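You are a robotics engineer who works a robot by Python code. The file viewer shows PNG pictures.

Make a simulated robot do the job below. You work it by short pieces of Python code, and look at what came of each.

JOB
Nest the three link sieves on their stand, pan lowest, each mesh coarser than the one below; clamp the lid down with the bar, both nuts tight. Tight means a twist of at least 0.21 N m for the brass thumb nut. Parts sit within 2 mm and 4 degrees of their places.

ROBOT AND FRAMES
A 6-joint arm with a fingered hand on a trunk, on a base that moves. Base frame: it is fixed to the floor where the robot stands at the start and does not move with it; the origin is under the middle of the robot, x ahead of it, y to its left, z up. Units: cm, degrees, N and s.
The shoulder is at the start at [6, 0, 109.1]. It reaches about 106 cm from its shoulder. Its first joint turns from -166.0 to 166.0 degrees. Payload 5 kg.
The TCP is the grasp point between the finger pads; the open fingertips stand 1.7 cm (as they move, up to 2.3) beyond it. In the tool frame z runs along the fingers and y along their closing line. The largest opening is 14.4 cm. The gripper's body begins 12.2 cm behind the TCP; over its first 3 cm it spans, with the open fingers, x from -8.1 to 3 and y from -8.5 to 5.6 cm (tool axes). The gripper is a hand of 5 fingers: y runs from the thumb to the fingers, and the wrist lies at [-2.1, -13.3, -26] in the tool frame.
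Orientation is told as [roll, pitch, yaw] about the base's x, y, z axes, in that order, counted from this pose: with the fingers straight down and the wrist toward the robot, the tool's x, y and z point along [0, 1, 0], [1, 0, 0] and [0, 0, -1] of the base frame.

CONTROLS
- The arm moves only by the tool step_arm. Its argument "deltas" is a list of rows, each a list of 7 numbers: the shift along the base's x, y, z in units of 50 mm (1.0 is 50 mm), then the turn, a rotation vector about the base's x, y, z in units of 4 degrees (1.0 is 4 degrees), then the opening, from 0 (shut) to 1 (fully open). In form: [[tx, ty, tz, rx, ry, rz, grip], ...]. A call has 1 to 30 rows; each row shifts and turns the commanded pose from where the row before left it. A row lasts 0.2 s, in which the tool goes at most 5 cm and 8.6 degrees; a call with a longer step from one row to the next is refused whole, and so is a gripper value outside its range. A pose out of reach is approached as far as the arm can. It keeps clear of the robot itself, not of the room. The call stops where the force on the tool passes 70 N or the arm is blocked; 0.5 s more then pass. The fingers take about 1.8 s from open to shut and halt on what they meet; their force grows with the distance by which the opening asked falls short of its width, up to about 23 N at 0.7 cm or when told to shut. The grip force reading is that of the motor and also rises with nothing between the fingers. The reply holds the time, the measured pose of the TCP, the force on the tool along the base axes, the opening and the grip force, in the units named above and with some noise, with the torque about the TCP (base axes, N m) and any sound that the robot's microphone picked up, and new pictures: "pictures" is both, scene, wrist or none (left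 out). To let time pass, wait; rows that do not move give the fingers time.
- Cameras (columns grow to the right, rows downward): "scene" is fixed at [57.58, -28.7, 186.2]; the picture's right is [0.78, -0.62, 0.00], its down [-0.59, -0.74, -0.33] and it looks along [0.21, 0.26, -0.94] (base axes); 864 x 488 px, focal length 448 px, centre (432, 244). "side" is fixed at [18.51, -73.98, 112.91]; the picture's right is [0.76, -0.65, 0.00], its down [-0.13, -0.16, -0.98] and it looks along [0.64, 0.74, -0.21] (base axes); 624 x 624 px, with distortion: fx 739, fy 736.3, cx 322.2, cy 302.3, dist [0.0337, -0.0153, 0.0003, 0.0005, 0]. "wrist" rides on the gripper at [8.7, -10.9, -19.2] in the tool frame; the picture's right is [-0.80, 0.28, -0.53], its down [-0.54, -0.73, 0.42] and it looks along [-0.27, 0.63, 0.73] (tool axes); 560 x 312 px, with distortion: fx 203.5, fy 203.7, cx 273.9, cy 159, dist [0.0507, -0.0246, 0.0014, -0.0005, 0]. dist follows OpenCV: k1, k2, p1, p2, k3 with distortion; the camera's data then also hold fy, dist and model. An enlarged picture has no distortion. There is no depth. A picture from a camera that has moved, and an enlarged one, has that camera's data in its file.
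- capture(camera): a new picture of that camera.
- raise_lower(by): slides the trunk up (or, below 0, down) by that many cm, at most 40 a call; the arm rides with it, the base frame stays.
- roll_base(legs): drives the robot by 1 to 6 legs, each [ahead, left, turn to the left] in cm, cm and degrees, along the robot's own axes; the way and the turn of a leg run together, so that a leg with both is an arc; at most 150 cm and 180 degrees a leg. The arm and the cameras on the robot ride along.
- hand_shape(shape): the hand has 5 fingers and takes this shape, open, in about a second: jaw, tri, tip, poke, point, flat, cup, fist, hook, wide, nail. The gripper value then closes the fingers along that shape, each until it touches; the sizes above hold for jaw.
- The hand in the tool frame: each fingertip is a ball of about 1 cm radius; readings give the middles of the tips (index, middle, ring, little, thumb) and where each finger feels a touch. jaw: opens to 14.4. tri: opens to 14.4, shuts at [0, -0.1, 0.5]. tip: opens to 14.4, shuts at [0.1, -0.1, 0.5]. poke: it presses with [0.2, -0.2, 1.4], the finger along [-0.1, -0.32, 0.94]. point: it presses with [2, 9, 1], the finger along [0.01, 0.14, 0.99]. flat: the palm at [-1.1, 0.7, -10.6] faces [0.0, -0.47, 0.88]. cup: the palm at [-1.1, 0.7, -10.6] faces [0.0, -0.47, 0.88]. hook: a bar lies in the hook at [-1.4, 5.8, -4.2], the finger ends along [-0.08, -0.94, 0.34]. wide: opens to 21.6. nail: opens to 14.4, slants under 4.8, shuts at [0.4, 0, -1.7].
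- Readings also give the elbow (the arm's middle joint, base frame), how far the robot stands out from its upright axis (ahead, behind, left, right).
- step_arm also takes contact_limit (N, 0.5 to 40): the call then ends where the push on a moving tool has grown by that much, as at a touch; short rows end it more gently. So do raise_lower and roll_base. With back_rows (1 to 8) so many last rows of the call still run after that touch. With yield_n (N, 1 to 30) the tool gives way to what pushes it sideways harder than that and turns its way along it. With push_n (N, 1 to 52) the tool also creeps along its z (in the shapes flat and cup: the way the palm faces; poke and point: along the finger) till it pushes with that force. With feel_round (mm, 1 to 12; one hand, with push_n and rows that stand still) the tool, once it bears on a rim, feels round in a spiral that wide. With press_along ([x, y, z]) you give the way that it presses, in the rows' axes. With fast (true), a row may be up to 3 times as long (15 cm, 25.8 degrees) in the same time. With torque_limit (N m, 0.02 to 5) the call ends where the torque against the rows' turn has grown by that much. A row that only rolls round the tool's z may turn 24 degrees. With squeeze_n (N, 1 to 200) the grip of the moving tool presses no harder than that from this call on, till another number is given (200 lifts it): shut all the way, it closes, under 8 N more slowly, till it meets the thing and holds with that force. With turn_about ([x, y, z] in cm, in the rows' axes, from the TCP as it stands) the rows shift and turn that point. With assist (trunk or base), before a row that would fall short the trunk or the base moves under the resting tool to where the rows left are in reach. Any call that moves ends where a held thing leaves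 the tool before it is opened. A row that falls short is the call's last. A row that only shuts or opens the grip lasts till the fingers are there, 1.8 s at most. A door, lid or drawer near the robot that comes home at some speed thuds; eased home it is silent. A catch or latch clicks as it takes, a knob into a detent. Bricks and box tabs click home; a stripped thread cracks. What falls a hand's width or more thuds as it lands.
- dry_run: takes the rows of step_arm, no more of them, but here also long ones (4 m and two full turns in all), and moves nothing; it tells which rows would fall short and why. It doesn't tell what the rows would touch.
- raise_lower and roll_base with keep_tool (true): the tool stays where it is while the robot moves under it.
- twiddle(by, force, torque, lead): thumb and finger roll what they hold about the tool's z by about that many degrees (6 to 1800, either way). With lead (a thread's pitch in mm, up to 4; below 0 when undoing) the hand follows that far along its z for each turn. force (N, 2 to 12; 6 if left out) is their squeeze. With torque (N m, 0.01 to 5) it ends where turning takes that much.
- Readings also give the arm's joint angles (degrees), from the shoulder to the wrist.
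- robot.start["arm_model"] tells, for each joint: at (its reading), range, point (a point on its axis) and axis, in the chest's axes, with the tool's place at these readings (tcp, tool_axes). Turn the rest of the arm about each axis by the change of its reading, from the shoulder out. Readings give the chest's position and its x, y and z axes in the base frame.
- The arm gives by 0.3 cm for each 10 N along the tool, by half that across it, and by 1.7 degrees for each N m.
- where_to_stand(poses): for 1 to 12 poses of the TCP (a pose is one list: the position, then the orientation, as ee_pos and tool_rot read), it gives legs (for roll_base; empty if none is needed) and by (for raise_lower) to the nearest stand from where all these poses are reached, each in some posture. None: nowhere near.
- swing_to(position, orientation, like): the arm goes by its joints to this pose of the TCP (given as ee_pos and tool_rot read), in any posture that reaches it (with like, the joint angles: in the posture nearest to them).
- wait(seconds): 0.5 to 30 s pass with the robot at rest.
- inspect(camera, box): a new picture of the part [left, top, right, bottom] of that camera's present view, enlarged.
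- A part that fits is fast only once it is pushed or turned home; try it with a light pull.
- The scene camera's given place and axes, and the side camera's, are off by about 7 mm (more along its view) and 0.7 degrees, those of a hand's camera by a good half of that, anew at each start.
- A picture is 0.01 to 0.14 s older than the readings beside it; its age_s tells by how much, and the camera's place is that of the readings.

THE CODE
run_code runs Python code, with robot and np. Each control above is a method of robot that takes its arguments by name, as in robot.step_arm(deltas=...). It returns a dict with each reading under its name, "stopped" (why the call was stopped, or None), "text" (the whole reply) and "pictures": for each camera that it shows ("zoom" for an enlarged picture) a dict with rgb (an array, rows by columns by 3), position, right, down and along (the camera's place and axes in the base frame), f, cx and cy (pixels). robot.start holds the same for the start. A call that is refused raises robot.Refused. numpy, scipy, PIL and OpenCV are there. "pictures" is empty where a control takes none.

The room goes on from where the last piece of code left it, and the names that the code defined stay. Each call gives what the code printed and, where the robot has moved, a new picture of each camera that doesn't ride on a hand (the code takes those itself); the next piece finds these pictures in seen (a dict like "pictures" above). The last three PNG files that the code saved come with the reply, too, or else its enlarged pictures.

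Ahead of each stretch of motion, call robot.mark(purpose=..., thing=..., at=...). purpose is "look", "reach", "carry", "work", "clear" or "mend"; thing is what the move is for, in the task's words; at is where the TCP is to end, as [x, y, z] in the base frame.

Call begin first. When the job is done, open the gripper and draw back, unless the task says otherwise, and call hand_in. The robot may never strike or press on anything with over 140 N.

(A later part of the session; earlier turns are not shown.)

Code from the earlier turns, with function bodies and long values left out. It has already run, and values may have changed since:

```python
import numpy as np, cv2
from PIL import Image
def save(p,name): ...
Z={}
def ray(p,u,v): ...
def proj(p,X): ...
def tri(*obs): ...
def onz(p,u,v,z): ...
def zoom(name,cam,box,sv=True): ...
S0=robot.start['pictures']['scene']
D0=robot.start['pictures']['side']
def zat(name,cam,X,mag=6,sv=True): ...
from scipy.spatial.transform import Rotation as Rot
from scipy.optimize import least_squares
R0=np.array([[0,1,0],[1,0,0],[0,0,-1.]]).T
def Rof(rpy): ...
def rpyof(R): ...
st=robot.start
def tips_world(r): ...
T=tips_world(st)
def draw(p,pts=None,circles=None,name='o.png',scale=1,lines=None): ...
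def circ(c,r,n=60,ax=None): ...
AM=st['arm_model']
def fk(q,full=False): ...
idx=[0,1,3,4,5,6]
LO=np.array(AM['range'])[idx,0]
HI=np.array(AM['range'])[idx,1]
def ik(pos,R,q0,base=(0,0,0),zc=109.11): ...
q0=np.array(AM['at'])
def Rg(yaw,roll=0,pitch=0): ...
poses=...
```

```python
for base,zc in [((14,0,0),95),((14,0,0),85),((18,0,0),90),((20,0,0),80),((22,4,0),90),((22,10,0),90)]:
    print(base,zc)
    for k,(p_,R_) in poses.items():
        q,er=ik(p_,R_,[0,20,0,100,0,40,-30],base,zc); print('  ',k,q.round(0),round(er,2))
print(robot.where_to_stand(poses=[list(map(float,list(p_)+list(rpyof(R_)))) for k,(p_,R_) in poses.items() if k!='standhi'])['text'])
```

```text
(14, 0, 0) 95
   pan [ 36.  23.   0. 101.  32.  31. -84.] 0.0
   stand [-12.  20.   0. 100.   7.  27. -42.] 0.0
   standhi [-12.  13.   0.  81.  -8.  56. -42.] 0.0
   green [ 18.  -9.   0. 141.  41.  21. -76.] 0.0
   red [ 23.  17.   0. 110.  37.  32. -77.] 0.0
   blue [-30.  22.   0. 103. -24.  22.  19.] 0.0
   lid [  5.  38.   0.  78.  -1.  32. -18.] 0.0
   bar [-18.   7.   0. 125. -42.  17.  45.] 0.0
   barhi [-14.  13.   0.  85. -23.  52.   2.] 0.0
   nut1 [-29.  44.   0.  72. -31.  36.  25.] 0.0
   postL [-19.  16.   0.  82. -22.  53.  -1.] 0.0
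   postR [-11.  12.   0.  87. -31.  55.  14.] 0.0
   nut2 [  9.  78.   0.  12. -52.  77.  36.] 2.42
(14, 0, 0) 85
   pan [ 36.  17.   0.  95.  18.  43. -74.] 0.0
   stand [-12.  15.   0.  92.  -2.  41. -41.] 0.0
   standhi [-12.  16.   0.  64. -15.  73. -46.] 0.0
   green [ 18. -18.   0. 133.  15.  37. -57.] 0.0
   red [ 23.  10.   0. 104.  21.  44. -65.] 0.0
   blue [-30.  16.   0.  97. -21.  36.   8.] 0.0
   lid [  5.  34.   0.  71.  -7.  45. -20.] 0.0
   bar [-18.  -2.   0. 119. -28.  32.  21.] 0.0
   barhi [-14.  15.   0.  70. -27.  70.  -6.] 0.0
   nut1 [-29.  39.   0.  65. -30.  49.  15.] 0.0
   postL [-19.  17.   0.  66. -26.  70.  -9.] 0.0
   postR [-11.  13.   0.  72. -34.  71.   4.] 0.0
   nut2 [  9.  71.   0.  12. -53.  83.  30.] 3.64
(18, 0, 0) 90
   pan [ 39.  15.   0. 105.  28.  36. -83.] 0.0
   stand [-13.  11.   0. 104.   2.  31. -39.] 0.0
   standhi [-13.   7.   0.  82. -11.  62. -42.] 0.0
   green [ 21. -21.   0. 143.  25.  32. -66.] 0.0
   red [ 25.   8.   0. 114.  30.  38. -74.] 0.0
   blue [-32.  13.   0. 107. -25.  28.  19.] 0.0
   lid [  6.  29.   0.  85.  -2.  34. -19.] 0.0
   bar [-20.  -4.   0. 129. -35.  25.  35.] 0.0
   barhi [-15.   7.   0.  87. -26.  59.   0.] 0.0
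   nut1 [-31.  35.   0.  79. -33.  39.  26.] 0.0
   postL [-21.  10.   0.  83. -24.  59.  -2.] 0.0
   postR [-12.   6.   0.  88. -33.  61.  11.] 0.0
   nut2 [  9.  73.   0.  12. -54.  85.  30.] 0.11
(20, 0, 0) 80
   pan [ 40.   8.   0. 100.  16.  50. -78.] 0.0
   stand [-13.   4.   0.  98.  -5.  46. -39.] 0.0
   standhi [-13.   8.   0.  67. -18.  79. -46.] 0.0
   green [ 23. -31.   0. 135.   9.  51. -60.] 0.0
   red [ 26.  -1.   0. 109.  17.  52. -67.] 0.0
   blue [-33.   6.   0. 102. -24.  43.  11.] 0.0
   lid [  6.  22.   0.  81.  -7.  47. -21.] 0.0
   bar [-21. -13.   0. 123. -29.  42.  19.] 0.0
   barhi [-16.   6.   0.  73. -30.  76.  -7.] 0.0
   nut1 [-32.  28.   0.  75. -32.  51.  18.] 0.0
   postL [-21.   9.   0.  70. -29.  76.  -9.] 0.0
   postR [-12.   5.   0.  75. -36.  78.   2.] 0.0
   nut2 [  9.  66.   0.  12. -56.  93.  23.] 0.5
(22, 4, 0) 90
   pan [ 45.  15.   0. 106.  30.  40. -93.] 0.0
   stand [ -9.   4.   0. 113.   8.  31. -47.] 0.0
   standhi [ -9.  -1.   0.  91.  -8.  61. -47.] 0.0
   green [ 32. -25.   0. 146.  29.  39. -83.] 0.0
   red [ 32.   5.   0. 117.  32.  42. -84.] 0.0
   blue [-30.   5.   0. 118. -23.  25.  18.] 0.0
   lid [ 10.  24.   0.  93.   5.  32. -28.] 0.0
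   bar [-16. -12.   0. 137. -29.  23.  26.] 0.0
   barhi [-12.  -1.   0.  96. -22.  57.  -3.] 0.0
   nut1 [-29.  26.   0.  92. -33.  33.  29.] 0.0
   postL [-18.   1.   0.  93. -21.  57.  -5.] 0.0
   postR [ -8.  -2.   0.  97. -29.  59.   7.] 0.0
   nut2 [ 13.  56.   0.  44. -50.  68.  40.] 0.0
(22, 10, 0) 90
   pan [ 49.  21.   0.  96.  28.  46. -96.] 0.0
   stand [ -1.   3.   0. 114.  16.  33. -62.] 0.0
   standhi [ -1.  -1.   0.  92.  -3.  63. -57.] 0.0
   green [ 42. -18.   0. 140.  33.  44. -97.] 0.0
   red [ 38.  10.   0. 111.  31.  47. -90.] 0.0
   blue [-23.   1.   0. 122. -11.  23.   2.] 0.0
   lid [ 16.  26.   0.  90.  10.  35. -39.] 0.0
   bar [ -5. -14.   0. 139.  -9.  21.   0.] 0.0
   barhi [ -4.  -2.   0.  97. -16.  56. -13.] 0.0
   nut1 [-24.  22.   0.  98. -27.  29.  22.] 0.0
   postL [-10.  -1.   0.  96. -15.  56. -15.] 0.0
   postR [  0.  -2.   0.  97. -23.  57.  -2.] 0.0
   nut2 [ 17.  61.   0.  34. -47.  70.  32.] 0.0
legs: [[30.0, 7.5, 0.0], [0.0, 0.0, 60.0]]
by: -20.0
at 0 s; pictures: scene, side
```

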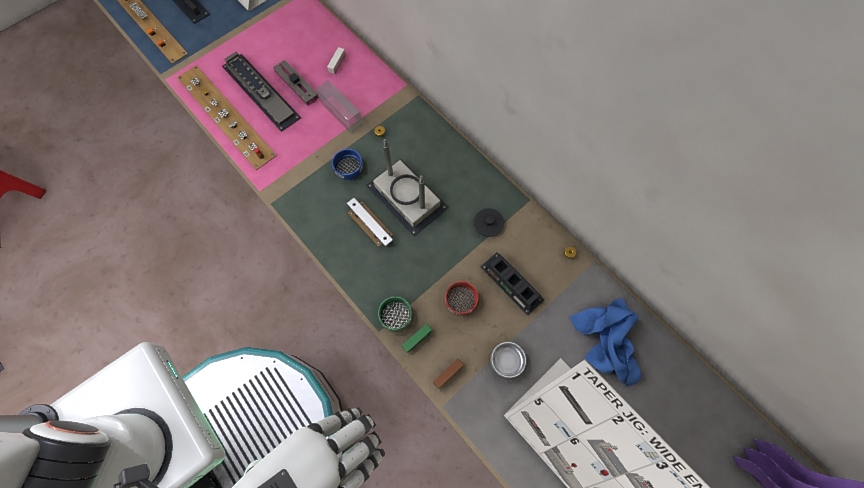

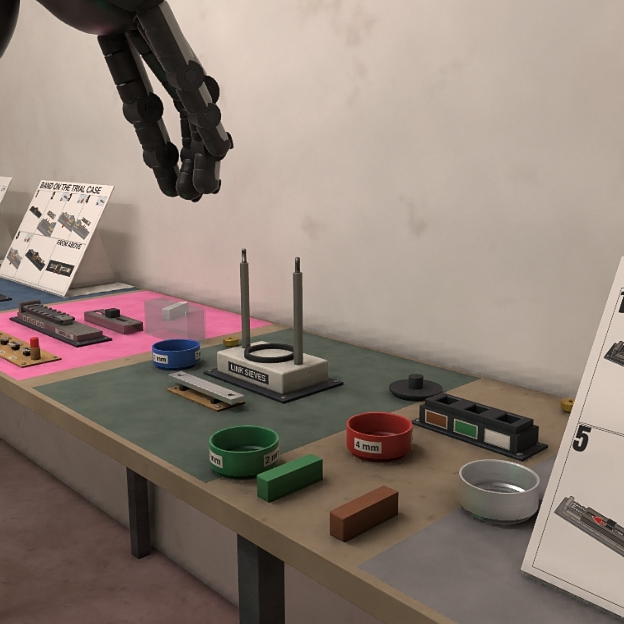

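```python
LOG=[]
def show(r,keys=('stopped','time_s','ee_pos','tool_rot','wrist_force','ft_torque','gripper_width','grip_force','fingertips','joint angles')):
    global last
    last=r
    print({k:r.get(k) for k in keys})
    extra=[l for l in r['text'].split('\n') if l.split(':')[0] not in ('time_s','ee_pos','tool_rot','wrist_force','ft_torque','gripper_width','grip_force','shape','fingertips','joint angles','elbow','trunk travel left (down, up)','robot x, y, heading','stands out','chest position','chest axes')]
    if extra: print('  >>',extra)
robot.mark(purpose='reach',thing='pan',at=[77,-32.7,80.2])
r=robot.hand_shape(shape='tri'); show(r)
r=robot.roll_base(legs=[[20.5,0,0]]); show(r); print(r['robot x, y, heading'],r['chest position'])
r=robot.raise_lower(by=-20); show(r); print(r['text'])
R1=r
zat('d_h1','side',np.array(r['ee_pos'])+[0,-2,7],2.2); zat('s_h1','scene',np.array(r['ee_pos'])+[0,-2,8],3)
p=robot.capture(camera='wrist')['pictures']['wrist']; Z['w1']=p
Image.fromarray(p['rgb']).resize((1120,624),Image.LANCZOS).save('w1.png')
```

```text
{'stopped': None, 'time_s': 0.9, 'ee_pos': [38.99, -23.46, 110.43], 'tool_rot': [0.0, -0.1, -0.1], 'wrist_force': [0.4, 0.1, 0.2], 'ft_torque': [-0.04, 0.01, 0.01], 'gripper_width': 14.34, 'grip_force': 0.1, 'fingertips': [[1.21, 8.11, 0.42], [-1.22, 8.23, 0.57], [-3.58, -1.0, -7.52], [-5.28, -1.27, -7.99], [-0.02, -8.3, 0.3]], 'joint angles': [52.4, -19.8, 0.0, 125.4, 17.8, 64.8, -85.7]}
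{'stopped': None, 'time_s': 2.8, 'ee_pos': [59.91, -23.2, 110.43], 'tool_rot': [-0.1, 0.0, 0.2], 'wrist_force': [-1.1, -0.2, 0.4], 'ft_torque': [0.0, 0.06, 0.0], 'gripper_width': 14.33, 'grip_force': 0.0, 'fingertips': [[1.21, 8.11, 0.42], [-1.22, 8.23, 0.57], [-3.6, -0.97, -7.81], [-5.23, -1.09, -8.68], [-0.02, -8.3, 0.3]], 'joint angles': [52.4, -19.7, 0.0, 125.4, 17.8, 64.9, -85.7]}
[20.89, -0.27, -0.1] [20.89, 0.05, 109.06]
{'stopped': None, 'time_s': 5.9, 'ee_pos': [60.06, -23.2, 90.41], 'tool_rot': [-0.1, 0.0, 0.2], 'wrist_force': [0.0, -0.6, 0.6], 'ft_torque': [0.01, -0.01, 0.0], 'gripper_width': 14.33, 'grip_force': 0.1, 'fingertips': [[1.21, 8.11, 0.42], [-1.22, 8.23, 0.57], [-3.6, -0.97, -7.81], [-5.23, -1.09, -8.68], [-0.02, -8.3, 0.3]], 'joint angles': [52.4, -19.7, 0.0, 125.3, 17.7, 64.9, -85.6]}
time_s: 5.9
ee_pos: [60.06, -23.2, 90.41]
tool_rot: [-0.1, 0.0, 0.2]
wrist_force: [0.0, -0.6, 0.6]
ft_torque: [0.01, -0.01, 0.0]
gripper_width: 14.33
grip_force: 0.1
shape: tri
fingertips: [[1.21, 8.11, 0.42], [-1.22, 8.23, 0.57], [-3.6, -0.97, -7.81], [-5.23, -1.09, -8.68], [-0.02, -8.3, 0.3]]
joint angles: [52.4, -19.7, 0.0, 125.3, 17.7, 64.9, -85.6]
elbow: [21.89, 6.51, 123.67]
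trunk travel left (down, up): [-30.0, 29.0]
robot x, y, heading: [20.9, -0.27, -0.1]
stands out: [49.8, 31.9, 31.9, 32.4]
chest position: [20.83, -0.04, 89.15]
chest axes: [[1.0, 0.0044, -0.0001], [-0.0044, 1.0, 0.0], [0.0001, 0.0, 1.0]]
at 6 s; pictures: scene, side, d_h1.png, s_h1.png, w1.png
```

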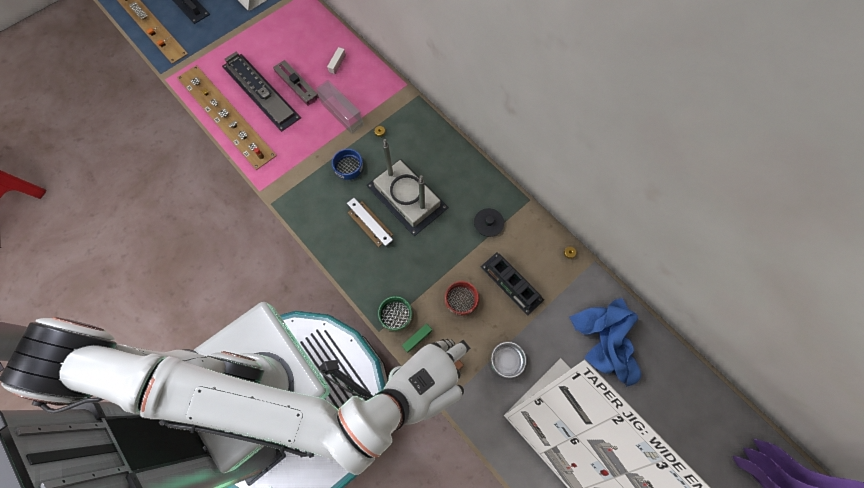

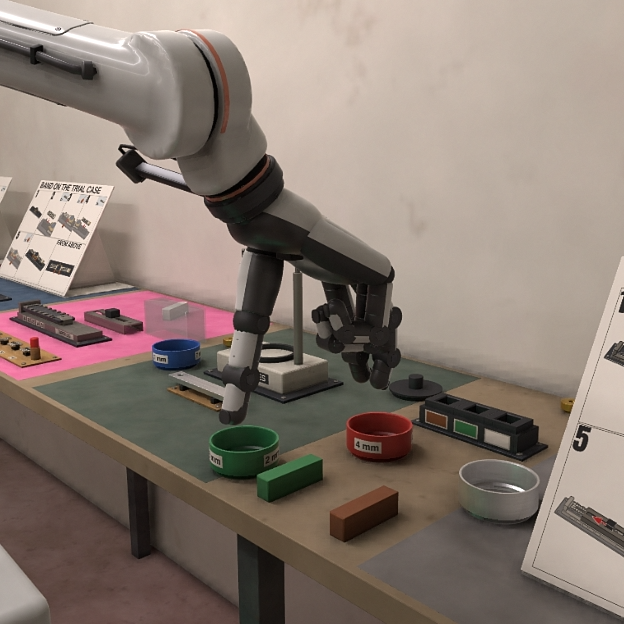

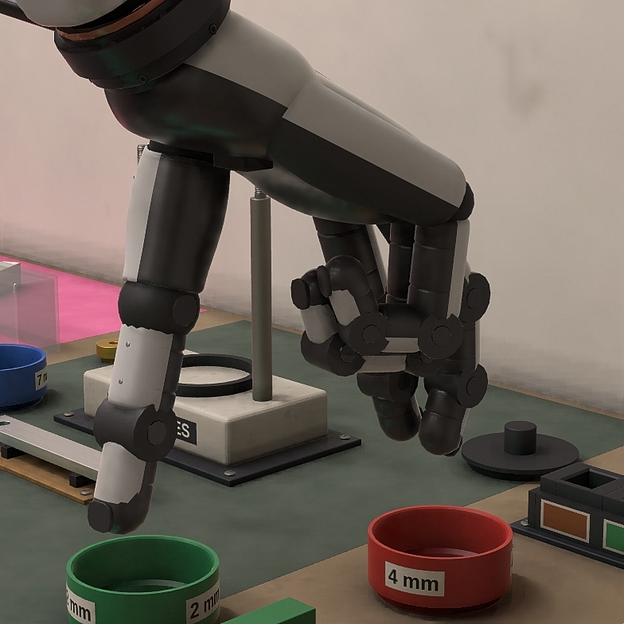

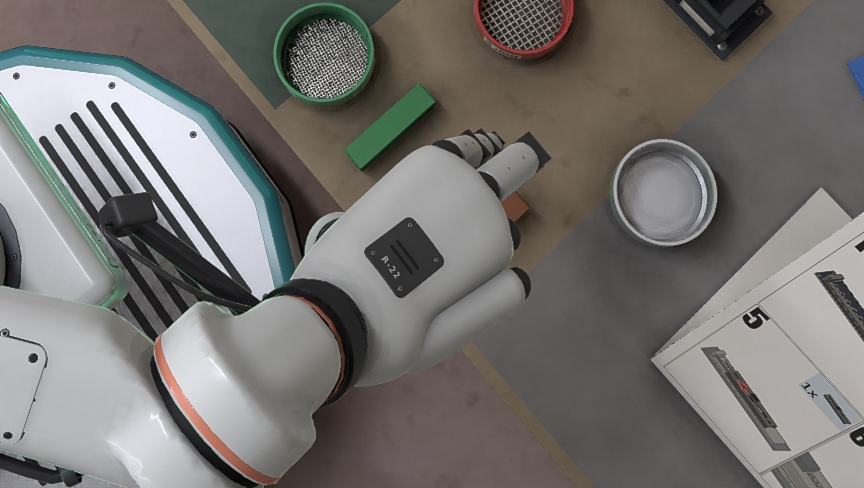

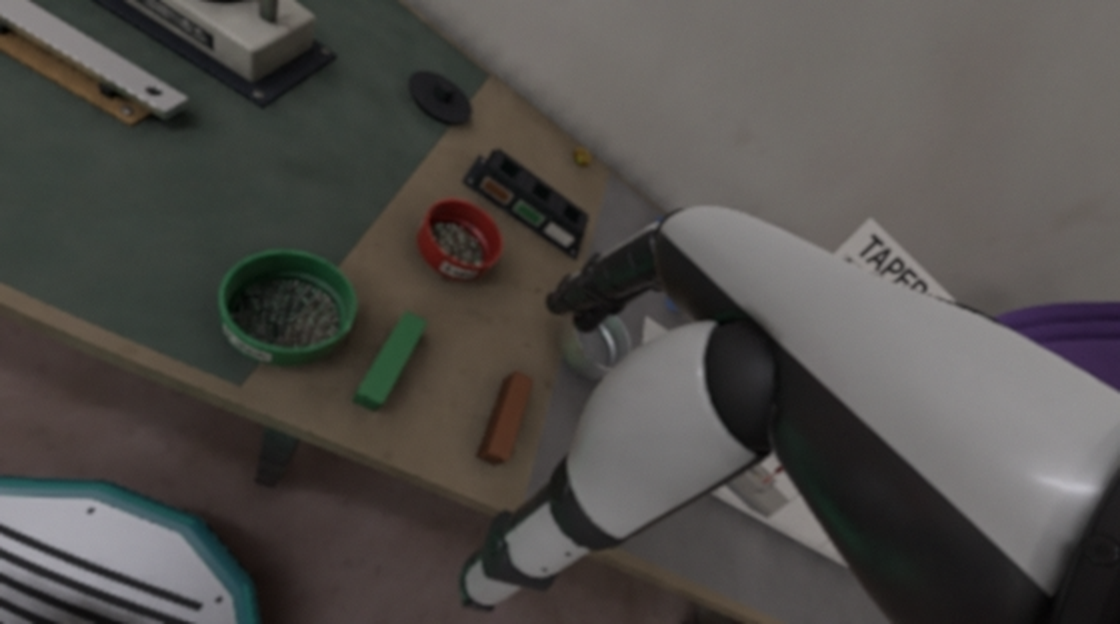

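```python
def to_tool(r,X): return (np.array(X)-np.array(r['ee_pos']))@Rof(r['tool_rot'])
def on_toolx(p,r,u,v,x):
    o,d=ray(p,u,v);R=Rof(r['tool_rot']);ot=(o-np.array(r['ee_pos']))@R;dt=d@R
    return ot+dt*(x-ot[0])/dt[0]
p=Z['d_h1']
for nm,(u,v) in dict(heel0=(120,122),heel1=(170,147),heel2=(220,167),heel3=(268,170),mc1=(310,190),mc2=(350,207),mc3=(400,221),mc4=(440,226),bul1=(250,183),bul2=(300,208),bul3=(345,223),lpip=(441,338),ldip=(371,336),ltip=(345,277)).items():
    print(nm,[on_toolx(p,R1,u,v,x).round(1).tolist() for x in (-7.5,-6,-4,-2,0)])
zat('d_h1b','side',np.array(R1['ee_pos'])+[-1,-4,12],4); zat('s_h1b','scene',np.array(R1['ee_pos'])+[0,-2,12],6)
T=tips_world(R1);p=Z['d_h1']; draw(p,T,[circ(t,0.9,40,t-p['position']) for t in T],'o_h1.png',1.5)
```

```text
heel0 [[-7.5, -12.7, -16.2], [-6.0, -11.7, -16.0], [-4.0, -10.4, -15.7], [-2.0, -9.0, -15.5], [0.0, -7.7, -15.2]]
heel1 [[-7.5, -10.8, -15.3], [-6.0, -9.7, -15.0], [-4.0, -8.3, -14.7], [-2.0, -6.9, -14.4], [0.0, -5.4, -14.0]]
heel2 [[-7.5, -8.8, -14.4], [-6.0, -7.6, -14.1], [-4.0, -6.1, -13.8], [-2.0, -4.6, -13.4], [0.0, -3.0, -13.0]]
heel3 [[-7.5, -6.7, -14.1], [-6.0, -5.5, -13.8], [-4.0, -3.8, -13.4], [-2.0, -2.2, -13.0], [0.0, -0.6, -12.7]]
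mc1 [[-7.5, -4.8, -13.2], [-6.0, -3.5, -12.9], [-4.0, -1.8, -12.5], [-2.0, -0.1, -12.0], [0.0, 1.6, -11.6]]
mc2 [[-7.5, -2.9, -12.4], [-6.0, -1.5, -12.0], [-4.0, 0.3, -11.6], [-2.0, 2.1, -11.1], [0.0, 3.9, -10.6]]
mc3 [[-7.5, -0.4, -11.6], [-6.0, 1.1, -11.2], [-4.0, 3.0, -10.7], [-2.0, 4.9, -10.2], [0.0, 6.8, -9.7]]
mc4 [[-7.5, 1.8, -11.1], [-6.0, 3.3, -10.7], [-4.0, 5.3, -10.2], [-2.0, 7.3, -9.7], [0.0, 9.3, -9.1]]
bul1 [[-7.5, -7.5, -13.7], [-6.0, -6.3, -13.4], [-4.0, -4.7, -13.0], [-2.0, -3.1, -12.6], [0.0, -1.5, -12.2]]
bul2 [[-7.5, -5.2, -12.6], [-6.0, -4.0, -12.3], [-4.0, -2.3, -11.8], [-2.0, -0.6, -11.4], [0.0, 1.1, -10.9]]
bul3 [[-7.5, -3.1, -11.8], [-6.0, -1.8, -11.4], [-4.0, 0.0, -11.0], [-2.0, 1.8, -10.5], [0.0, 3.6, -10.0]]
lpip [[-7.5, 1.9, -6.7], [-6.0, 3.4, -6.1], [-4.0, 5.4, -5.4], [-2.0, 7.5, -4.7], [0.0, 9.5, -3.9]]
ldip [[-7.5, -1.8, -7.4], [-6.0, -0.4, -6.9], [-4.0, 1.4, -6.2], [-2.0, 3.3, -5.5], [0.0, 5.1, -4.8]]
ltip [[-7.5, -3.1, -9.8], [-6.0, -1.8, -9.4], [-4.0, 0.0, -8.8], [-2.0, 1.8, -8.2], [-0.0, 3.6, -7.6]]
at 6 s; pictures: d_h1b.png, s_h1b.png, o_h1.png
```

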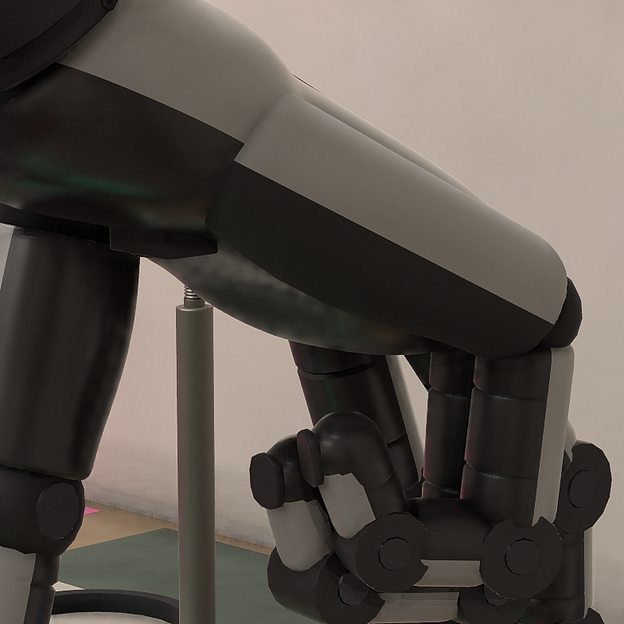

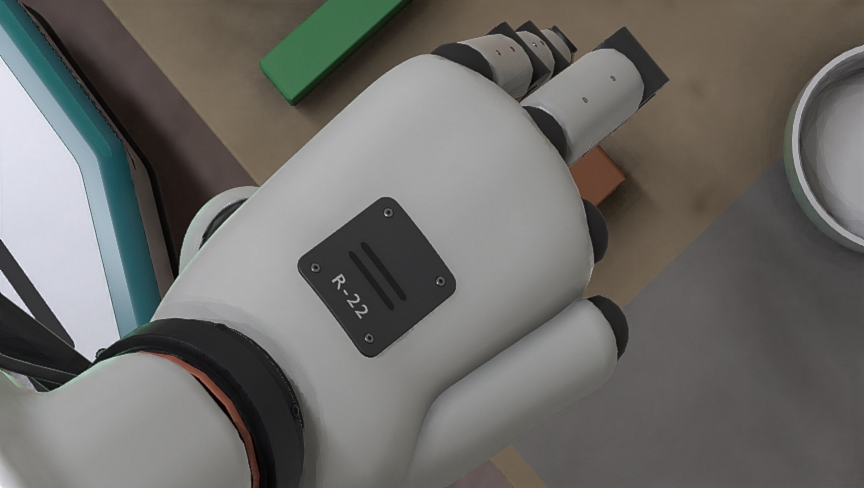

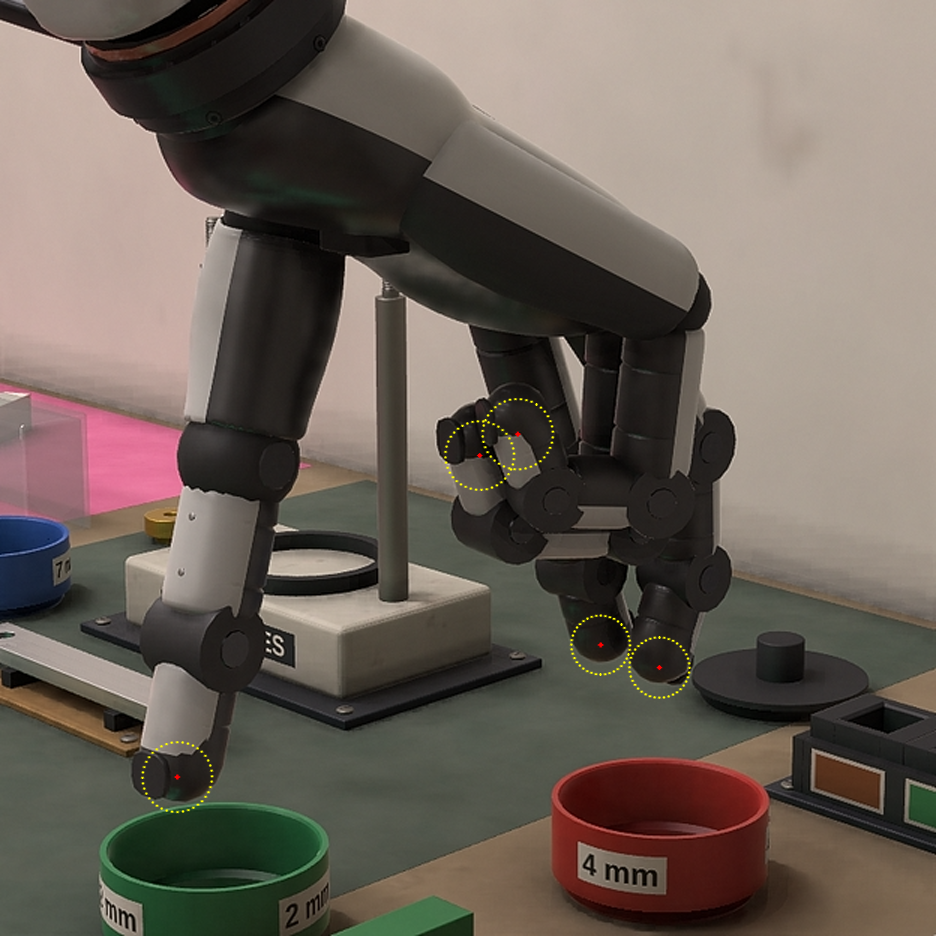

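```python
def on_toolz(p,r,u,v,z):
    o,d=ray(p,u,v);R=Rof(r['tool_rot']);ot=(o-np.array(r['ee_pos']))@R;dt=d@R
    return ot+dt*(z-ot[2])/dt[2]
p=Z['s_h1b']
for nm,(u,v,z) in dict(lk=(616,368,-12.3),lk2=(627,335,-12),lm1=(560,405,-13.3),lm2=(490,442,-14.6),lm3=(440,478,-15.5),ik=(420,55,-12),ik2=(380,76,-12.5),im=(320,133,-13.7),im2=(258,187,-15),im3=(160,300,-18),thb=(215,195,-10),thb2=(182,250,-10),mk=(545,115,-11.5),mpip=(650,50,-6),ipip=(515,30,-6),ring=(303,430,-20)).items():
    print(nm,on_toolz(p,R1,u,v,z).round(1))
print('card top',tri((Z['i'],324,92),(Z['w1'],871/2,218/2)))
print('card bottom',tri((Z['i'],74,263),(Z['c'],440,577)))
print('flap',onz(Z['i'],249,88,77.3))
for k in ['g','h']: pass
print('pan from wrist/scene',tri((Z['d'],454,155),(Z['w1'],460/2,234/2)),tri((Z['d'],237,205),(Z['w1'],288/2,298/2)))
```

```text
lk [ -8.3   2.1 -12.3]
lk2 [ -7.8   2.9 -12. ]
lm1 [ -8.    0.1 -13.3]
lm2 [ -7.5  -2.1 -14.6]
lm3 [ -7.3  -3.9 -15.5]
ik [  2.5   3.2 -12. ]
ik2 [  2.8   1.9 -12.5]
im [  2.5  -0.6 -13.7]
im2 [  2.2  -3.  -15. ]
im3 [  1.2  -7.  -18. ]
thb [  3.4  -4.3 -10. ]
thb2 [  2.7  -6.1 -10. ]
mk [ -1.2   5.2 -11.5]
mpip [-1.5  9.7 -6. ]
ipip [ 1.8  6.6 -6. ]
ring [ -4.   -5.9 -20. ]
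card top (array([ 83.96, -40.32, 102.28]), [0.17, 0.17])
card bottom (array([ 68.59, -41.29,  77.45]), [0.11, 0.11])
flap [ 87.38 -40.17  77.3 ]
pan from wrist/scene (array([ 78.23, -14.16,  78.48]), [0.36, 0.36]) (array([63.03, -7.27, 79.34]), [0.27, 0.27])
at 6 s; pictures: none, as the robot has not moved
```

```python
T=tips_world(R1)
p=zat('d_t1','side',(T[0]+T[1])/2+[0,0,1.5],6,False); draw(p,T,[circ(t,0.9,40,t-p['position']) for t in T],'o1.png',1)
p=zat('d_t1th','side',T[4]+[0,0,1.5],6,False); draw(p,T,[circ(t,0.9,40,t-p['position']) for t in T],'o2.png',1)
p=zoom('w_t1','wrist',[200,90,400,312],False); draw(p,T,[circ(t,0.9,40,t-p['position']) for t in T],'o3.png',2)
print({a:(b if a!='rgb' else b.shape) for a,b in p.items()})
```

```text
{'position': array([ 49.09, -14.52, 109.64]), 'right': array([ 0.29, -0.8 ,  0.53]), 'down': array([-0.72, -0.55, -0.42]), 'along': array([ 0.63, -0.27, -0.73]), 'f': 291.0, 'cx': 243.5, 'cy': 98.1, 'age_s': 0.029, 'rgb': (312, 560, 3)}
at 6 s; pictures: o1.png, o2.png, o3.png
```

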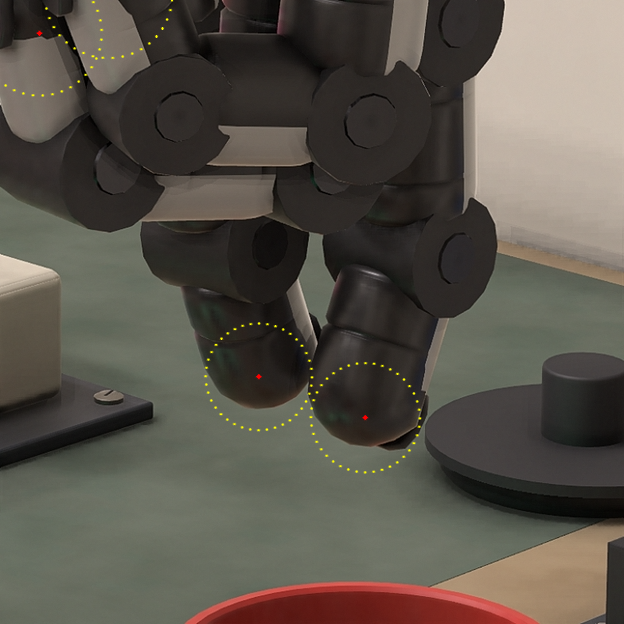

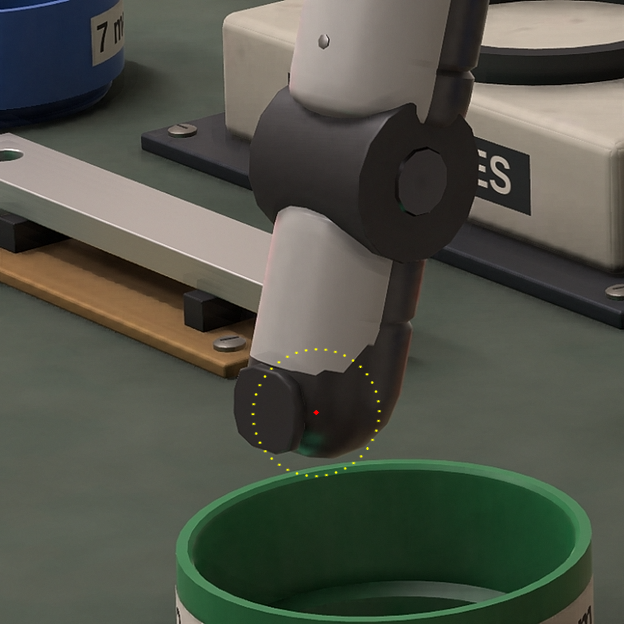

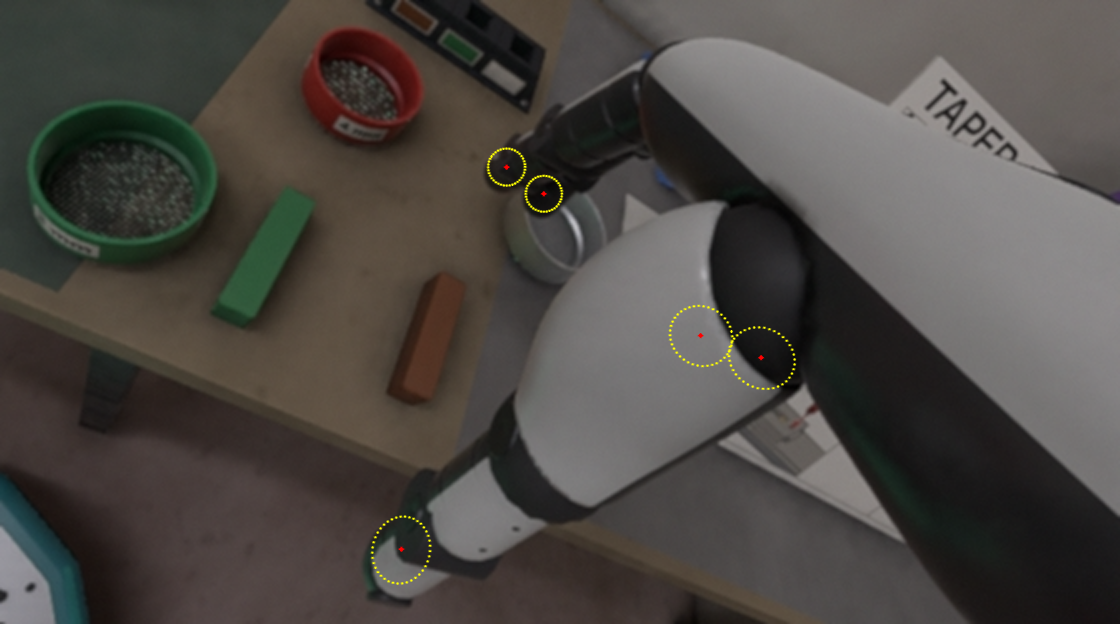

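```python
p=zoom('w1a','wrist',[10,0,180,95]); p=zoom('w1b','wrist',[190,20,340,135]); p=zoom('w1c','wrist',[100,120,290,240])
for k in ['w1a','w1b','w1c']: print(k,Z[k]['f'],Z[k]['cx'],Z[k]['cy'],Z[k]['right'],Z[k]['along'])
```

```text
w1a 633.0 841.1 506.4 [ 0.29 -0.8   0.53] [ 0.63 -0.27 -0.73]
w1b 561.8 304.0 377.6 [ 0.29 -0.8   0.53] [ 0.63 -0.27 -0.73]
w1c 532.7 481.1 101.9 [ 0.29 -0.8   0.53] [ 0.63 -0.27 -0.73]
at 6 s; pictures: w1a.png, w1b.png, w1c.png
```

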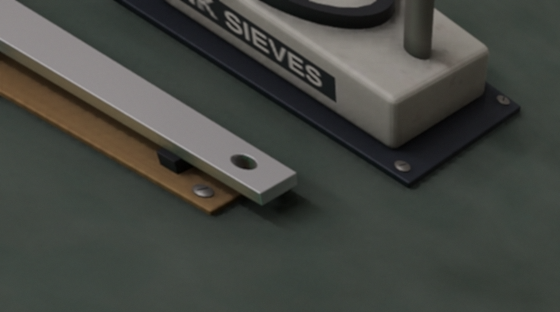

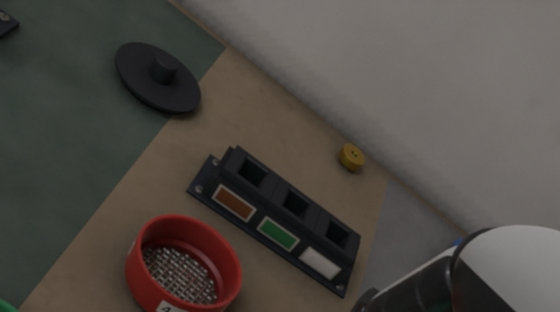

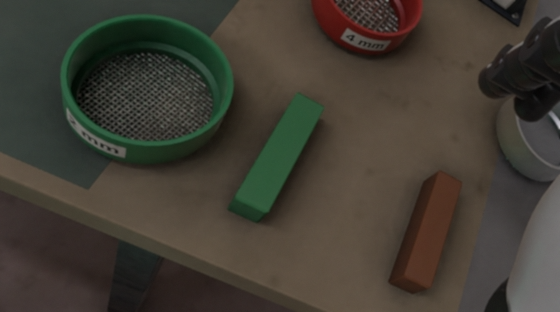

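```python
CAMOF={}
def camname(p):
    if np.allclose(p['position'],S0['position'],atol=.02): return 'scene'
    if np.allclose(p['position'],D0['position'],atol=.02): return 'side'
    return 'wrist'
CAL={'scene':np.zeros(6),'side':np.zeros(6),'wrist':np.zeros(6)}
def fix(p,cal=None):
    if p.get('fixed'): return p
    cal=cal or CAL; x=cal[camname(p)]
    B=np.array([p['right'],p['down'],p['along']],float).T
    U,_,Vt=np.linalg.svd(B);B=U@Vt
    B2=B@Rot.from_rotvec(np.radians(x[3:])).as_matrix()
    q=dict(p);q.update(position=np.array(p['position'])+B@x[:3],right=B2[:,0],down=B2[:,1],along=B2[:,2],fixed=True);return q
def w2(u,v): return (u/2-.25,v/2-.25)
OBS={ # name: [(pic,u,v,sigma)]
'bc1':[('s_bar',294,134,1),('d_bar',105,254,1)],'bc2':[('s_bar',336,102,1),('d_bar',183,236,1)],
'bc3':[('s_bar',568,355,1),('d_bar',558,380,1),('w1a',297,174,1)],'bc4':[('s_bar',525,389,1),('d_bar',480,405,1),('w1a',261,197,1)],
'barL':[('s_bar',336.5,141.5,.7),('d_bar',176.5,257.5,.7),('w0',*w2(204,89),.6)],'barR':[('s_bar',522.5,344.5,.7),('d_bar',478.5,375,.7),('w1a',243.5,161.5,.7),('w0',*w2(302,150),.6)],
'bs1':[('s_bar',323,191,1),('d_bar',140,333,1)],'bs2':[('s_bar',484,368,1),('d_bar',402,443,1),('w1a',203,190,1)],
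's1':[('s_bar',434,26,1),('d_bar',355,231,1),('w0',*w2(228,65),.6)],'s2':[('s_bar',697,305,1),('d_ring',382,520,1),('w1a',402,165.5,1),('w0',*w2(351,142),.6)],
's3':[('s_stand',614,362,1),('b',556,471,.7),('w1a',503,99.5,1),('w0',*w2(378,117),.6)],
'postL':[('s_stand',339,56,.7),('d_posts',160.5,203,1)],'postR':[('s_stand',506,224,.7),('d_posts',481,254,1)],
'pbL':[('s_stand',367,212,1.5),('d_ring',196,270,1.5)],'pbR':[('s_stand',512.5,363,1.5),('d_ring',455.5,352,1.5)],
'nut1':[('s_stand',316,11.5,.7),('d_nut1',318,320,1)],'nut2':[('f',654,326,.7),('c',556,186,1),('w1b',354,153.5,1)],
'm1':[('f',459,73,1),('c',350,133,1.5),('w1b',226,46,1),('w0',*w2(483,121),.7)],'m2':[('d',186,267,1),('e',70,436,2),('w1c',88,188,1),('w0',*w2(358,299),.7)],
'm3':[('S0',419,96,.6),('d_ring',416,175,2)],'m4':[('S0',407,85,.6),('d_nut1',575,232,2)],
'knob':[('f',260.5,170,1),('d_lid',323.5,239,1),('w1b',166,62,1.5)],'card':[('i',74,263,1),('c',440,577,2)]}
Z['S0']=S0;Z['D0']=D0
RD={'0':st,'1':R1}
HOBS=[('h','0',0,307,525,3),('h','0',1,360,533.5,3),('h','0',2,412,514,3),('d_t1','1',0,256,355,4),('d_t1','1',1,364,392,4),('d_t1th','1',4,325,388,6),
('g','0',0,686,178,4),('g','0',3,782,343,5),('w_t1','1',0,*w2(503,173),1.2),('w_t1','1',1,*w2(541,198),1.2),('w_t1','1',4,*w2(398,567),3)]
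FOBS={'scr1':[('g','0',384,428,1),('s_h1b','1',388,212,1)]}
FIN={'scr1':[0,-3,-17]}
def bundle(verbose=True):
    names=list(OBS);fn=list(FOBS)
    X0=np.array([tri(*[(Z[o[0]],o[1],o[2]) for o in OBS[n]])[0] for n in names])
    x0=np.r_[np.zeros(18),np.zeros(1),X0.ravel(),np.array([FIN[n] for n in fn],float).ravel()]
    def unpack(x):
        cal={'scene':x[:6],'side':x[6:12],'wrist':x[12:18]}
        X=dict(zip(names,x[19:19+3*len(names)].reshape(-1,3)));F=dict(zip(fn,x[19+3*len(names):].reshape(-1,3)))
        return cal,x[18],X,F
    def res(x,lab=False):
        cal,dz,X,F=unpack(x);out=[];L=[];C={}
        def cam(k):
            if k not in C: C[k]=fix(Z[k],cal)
            return C[k]
        for n in names:
            for k,u,v,s in OBS[n]: out.append((proj(cam(k),X[n])[0]-[u,v])/s);L.append((n,k))
        for k,rk,i,u,v,s in HOBS:
            r=RD[rk];P_=np.array(r['ee_pos'])+Rof(r['tool_rot'])@(np.array(r['fingertips'][i])+[0,0,dz])
            out.append((proj(cam(k),P_)[0]-[u,v])/s);L.append(('tip%d'%i,k))
        for n in fn:
            for k,rk,u,v,s in FOBS[n]:
                r=RD[rk];P_=np.array(r['ee_pos'])+Rof(r['tool_rot'])@F[n]
                out.append((proj(cam(k),P_)[0]-[u,v])/s);L.append((n,k))
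        for grp,s in [(['m1','m2','m3','m4'],.03),(['s1','s2','s3'],.02),(['postL','postR'],.02),(['bc1','bc2','bc3','bc4','barL','barR'],.02),(['nut1','nut2'],.04)]:
            z=np.array([X[g][2] for g in grp]);out.append((z-z.mean())/s);L.append(('plane',grp[0]))
        for a_,b_ in [('postL','pbL'),('postR','pbR')]: out.append((X[a_][:2]-X[b_][:2])/.03);L.append(('vert',a_))
        out.append(np.r_[x[:6]/[.5,.5,.9,.5,.5,.5],x[6:12]/[.5,.5,.9,.5,.5,.5],x[12:18]/[.3,.3,.5,.3,.3,.3],dz/.15]);L.append(('prior',''))
        if lab: return list(zip(L,out))
        return np.concatenate(out)
    s=least_squares(res,x0,loss='soft_l1',f_scale=2)
    cal,dz,X,F=unpack(s.x)
    cov=np.linalg.inv(s.jac.T@s.jac);sd=np.sqrt(np.diag(cov))
    if verbose:
        for l,o in res(s.x,True):
            if np.abs(o).max()>1.6: print(l,o)
        print(cal,dz,F,'cost',s.cost)
        for i,n in enumerate(names): print(n,X[n],sd[19+3*i:22+3*i])
    return cal,X,F
CAL,XP,FP=bundle()
```

```text
('bc4', 'w1a') [ 0.06 -1.82]
('s1', 'w0') [-1.68  0.2 ]
('s2', 'w0') [-0.62  3.33]
('s3', 'w0') [ 3.94 -1.86]
('nut2', 'c') [ 1.99 -0.12]
('m2', 'w0') [0.34 1.82]
('tip0', 'h') [ 1.64 -0.54]
('tip0', 'g') [-1.86  1.01]
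('tip4', 'w_t1') [ 0.17 -1.73]
{'scene': array([ 0.21,  0.41, -0.22,  0.49, -0.03, -0.13]), 'side': array([ 0.23, -0.09, -0.58, -0.35, -0.17,  0.25]), 'wrist': array([-0.  , -0.29, -0.08, -0.03,  0.32,  0.23])} 0.03850349001728082 {'scr1': array([ -0.71,  -0.23, -16.09])} cost 37.5585655639543
bc1 [71.14 24.48 78.05] [0.17 0.21 0.17]
bc2 [73.5  24.59 78.04] [0.17 0.21 0.17]
bc3 [74.41  8.58 78.06] [0.14 0.16 0.17]
bc4 [72.06  8.41 78.04] [0.13 0.16 0.17]
barL [72.4  23.02 78.04] [0.16 0.2  0.17]
barR [73.19 10.18 78.05] [0.14 0.16 0.17]
bs1 [70.75 22.09 76.6 ] [0.16 0.2  0.17]
bs2 [71.43 10.86 76.59] [0.14 0.17 0.17]
s1 [79.39 25.66 76.68] [0.18 0.21 0.17]
s2 [80.48  7.42 76.68] [0.15 0.16 0.17]
s3 [91.27  8.06 76.68] [0.18 0.17 0.17]
postL [84.9  23.17 96.52] [0.18 0.21 0.15]
postR [85.67 10.37 96.52] [0.15 0.17 0.15]
pbL [84.89 23.18 80.17] [0.18 0.21 0.18]
pbR [85.66 10.37 80.11] [0.16 0.17 0.17]
nut1 [91.44 37.68 77.58] [0.24 0.26 0.18]
nut2 [108.34 -22.14  77.59] [0.21 0.12 0.18]
m1 [111.02  -4.63  76.06] [0.23 0.15 0.18]
m2 [57.82 -7.88 76.05] [0.09 0.1  0.17]
m3 [108.11  41.15  76.06] [0.32 0.32 0.18]
m4 [107.85  46.42  76.06] [0.33 0.34 0.18]
knob [97.5  -2.92 78.84] [0.18 0.15 0.17]
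card [ 69.18 -41.12  76.44] [0.12 0.09 0.19]
at 6 s; pictures: none, as the robot has not moved
```

```python
from scipy.ndimage import map_coordinates,gaussian_filter
from scipy.optimize import minimize
def edges(p,C,w=5,sig=1.0,thr=1.5):
    """for 3D curve points C (closed or open) find the nearest strong edge along the image normal"""
    if 'blur' not in p or p['blur'][0]!=sig: p['blur']=(sig,[gaussian_filter(np.sqrt(p['rgb'][...,i].astype(float)/255)*255,sig) for i in range(3)])
    q=proj(p,C[:,0]);t=proj(p,C[:,1])-q;t/=np.linalg.norm(t,axis=1)[:,None];n=np.stack([t[:,1],-t[:,0]],1)
    s=np.arange(-w-1,w+1.01,.25);pts=q[:,None]+s[None,:,None]*n[:,None]
    g=np.zeros(pts.shape[:2])
    for ch in p['blur'][1]:
        v=map_coordinates(ch,[pts[...,1],pts[...,0]],order=1,mode='nearest');g+=np.gradient(v,.25,axis=1)**2
    g=np.sqrt(g/3);g=gaussian_filter(g,(0,1.5))
    sc=g*np.exp(-.5*(s/(w*.9))**2)[None];pk=np.zeros_like(g,bool);pk[:,1:-1]=(g[:,1:-1]>=g[:,:-2])&(g[:,1:-1]>=g[:,2:])
    sc=np.where(pk&(np.abs(s)<=w)[None],sc,0);i=sc.argmax(1);H,W=p['rgb'].shape[:2]
    ok=(sc.max(1)>0)&(g[np.arange(len(i)),i]>thr)&(q[:,0]>3)&(q[:,0]<W-4)&(q[:,1]>3)&(q[:,1]<H-4)
    return q+s[i][:,None]*n,n,ok
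def arc(c,r,a0=0,a1=360,n=90,R=None):
    t=np.radians(np.linspace(a0,a1,n,endpoint=False));out=[]
    for dt in (0,.01):
        v=np.stack([r*np.cos(t+dt),r*np.sin(t+dt),0*t],1)
        out.append(np.array(c)+(v if R is None else v@R.T))
    return np.stack(out,1)
def fitmodel(model,x0,ws=(6,4,2.5,2),prior=None,thr=1.5,ret=False):
    """model(x)-> list of (pic, curve)"""
    x=np.array(x0,float)
    for w in ws:
        E=[edges(p,C,w,thr=thr) for p,C in model(x)]
        def res(y):
            o=[(((proj(p,C[:,0])-e)*n).sum(1))[ok] for (p,C),(e,n,ok) in zip(model(y),E)]
            if prior is not None: o.append((y-np.array(x0))/np.array(prior))
            return np.concatenate(o)
        s=least_squares(res,x,loss='cauchy',f_scale=max(.6,w/4));x=s.x
    return x,round(float(np.median(np.abs(s.fun))),2),len(s.fun)
def ov(model,x,names,scale=1):
    d={}
    for p,C in model(x): d.setdefault(id(p),[p,[]])[1].append(C[:,0])
    for (p,Cs),n in zip(d.values(),names): draw(p,None,Cs,n,scale)
def F(k): return fix(Z[k])
def camang(p,c): 
    v=p['position']-np.array(c);return np.degrees(np.arctan2(v[1],v[0]))
ps,pd=F('s_pan'),F('d_pan')
c0=tri((ps,436,239),(pd,326,232))[0];print(c0)
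def mpan(x):
    c=x[:3];a=camang(pd,c)
    return [(ps,arc(c,x[3])),(ps,arc(c,x[4])),(pd,arc(c,x[3])),(pd,arc(c,x[4])),(pd,arc(c-[0,0,x[5]],x[3],a-75,a+75,40)),(pd,arc(c-[0,0,x[6]],x[7],a-50,a+50,30))]
xpan,e_,n_=fitmodel(mpan,np.r_[c0,4.0,3.75,2.9,3.5,3.55]);print(xpan,e_,n_)
ov(mpan,xpan,['o1.png','o2.png'])
```

```text
[ 77.67 -32.46  79.53]
[ 77.72 -32.44  79.51   4.     3.78   2.8    3.49   3.51] 0.26 384
at 6 s; pictures: o1.png, o2.png
```

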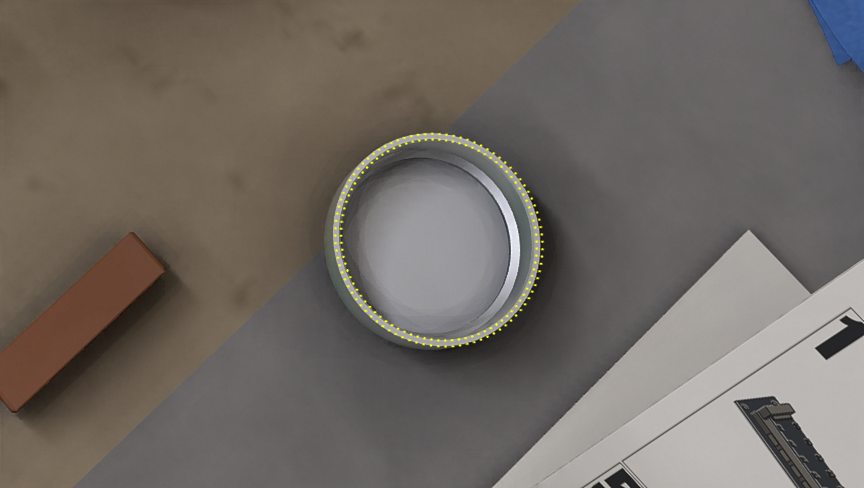

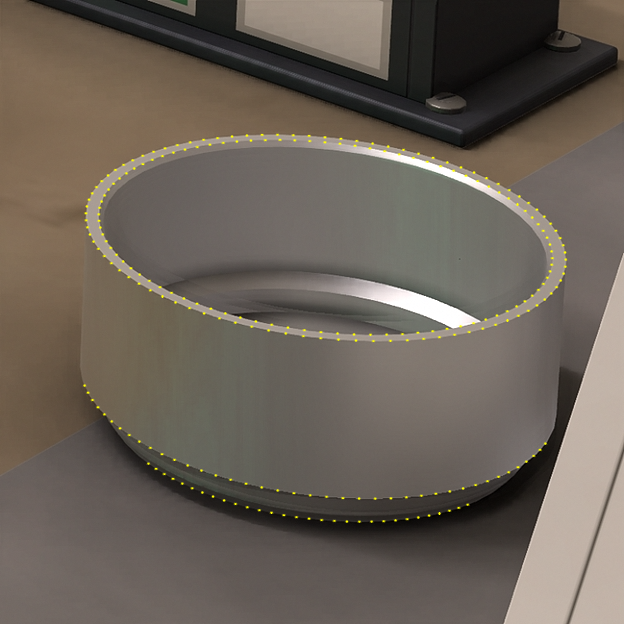

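```python
def mk(ps,pd):
    def m(x):
        c=x[:3];a=camang(pd,c)
        return [(ps,arc(c,4.0)),(ps,arc(c,3.78)),(pd,arc(c,4.0)),(pd,arc(c,3.78)),(pd,arc(c-[0,0,x[3]],4.0,a-75,a+75,40))]
    return m
SV={}
for nm,sp,dp,uv1,uv2 in [('green','d','e',(237,205),(240,239)),('red','d','c',(454,155),(114.5,239)),('blue','s_stand','d_bar',(166,154),(151,77))]:
    ps,pd=F(sp),F(dp);c0=tri((ps,*uv1),(pd,*uv2))[0]
    m=mk(ps,pd);x,e_,n_=fitmodel(m,np.r_[c0,2.8],ws=(4,3,2));print(nm,c0,x,e_,n_);SV[nm]=x
ps,pd=F('s_stand'),F('d_ring');c0=tri((ps,435,281),(pd,322,286))[0];print(c0)
def mring(x):
    c=x[:3];a=camang(pd,c)
    return [(ps,arc(c,x[3],0,230)),(ps,arc(c,x[4],100,260)),(pd,arc(c,x[3],10,270)),(pd,arc(c,x[4],100,290)),(pd,arc(c-[0,0,x[5]],x[3],a-75,a+45,40)),(pd,arc(c-[0,0,x[5]],x[4],a+135,a+225,40))]
xring,e_,n_=fitmodel(mring,np.r_[c0,4.25,3.7,0.7]);print('ring',xring,e_,n_)
ov(mring,xring,['o1.png','o2.png'])
ps,pd=F('f'),F('d_lid');c0=XP['knob']
def mlid(x):
    c=x[:3];a=camang(pd,c);c2=c-[0,0,x[4]]
    return [(ps,arc(c2,x[5])),(pd,arc(c,x[3],a+110,a+250,30)),(pd,arc(c2,x[3],a-75,a+75,30)),(pd,arc(c2,x[5],a+90,a+160,30)),(pd,arc(c2,x[5],a+200,a+380,60)),(pd,arc(c2-[0,0,x[6]],x[5],a-80,a+20,40))]
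xlid,e_,n_=fitmodel(mlid,np.r_[c0,1.1,1.8,4.0,0.3]);print('lid',xlid,e_,n_)
draw(pd,None,[C[:,0] for p,C in mlid(xlid) if p is pd],'o3.png')
```

```text
green [63.47 -7.31 79.54] [63.5  -7.25 79.54  2.81] 0.29 386
red [ 78.43 -14.39  79.65] [ 78.38 -14.44  79.64   2.79] 0.38 371
blue [78.03 34.02 79.55] [77.91 33.97 79.58  2.81] 0.26 380
[85.22 16.82 80.91]
ring [85.32 16.84 80.86  4.3   3.69  0.8 ] 0.23 432
lid [97.6  -2.82 78.78  1.09  1.77  4.    0.3 ] 0.24 279
at 6 s; pictures: o1.png, o2.png, o3.png
```

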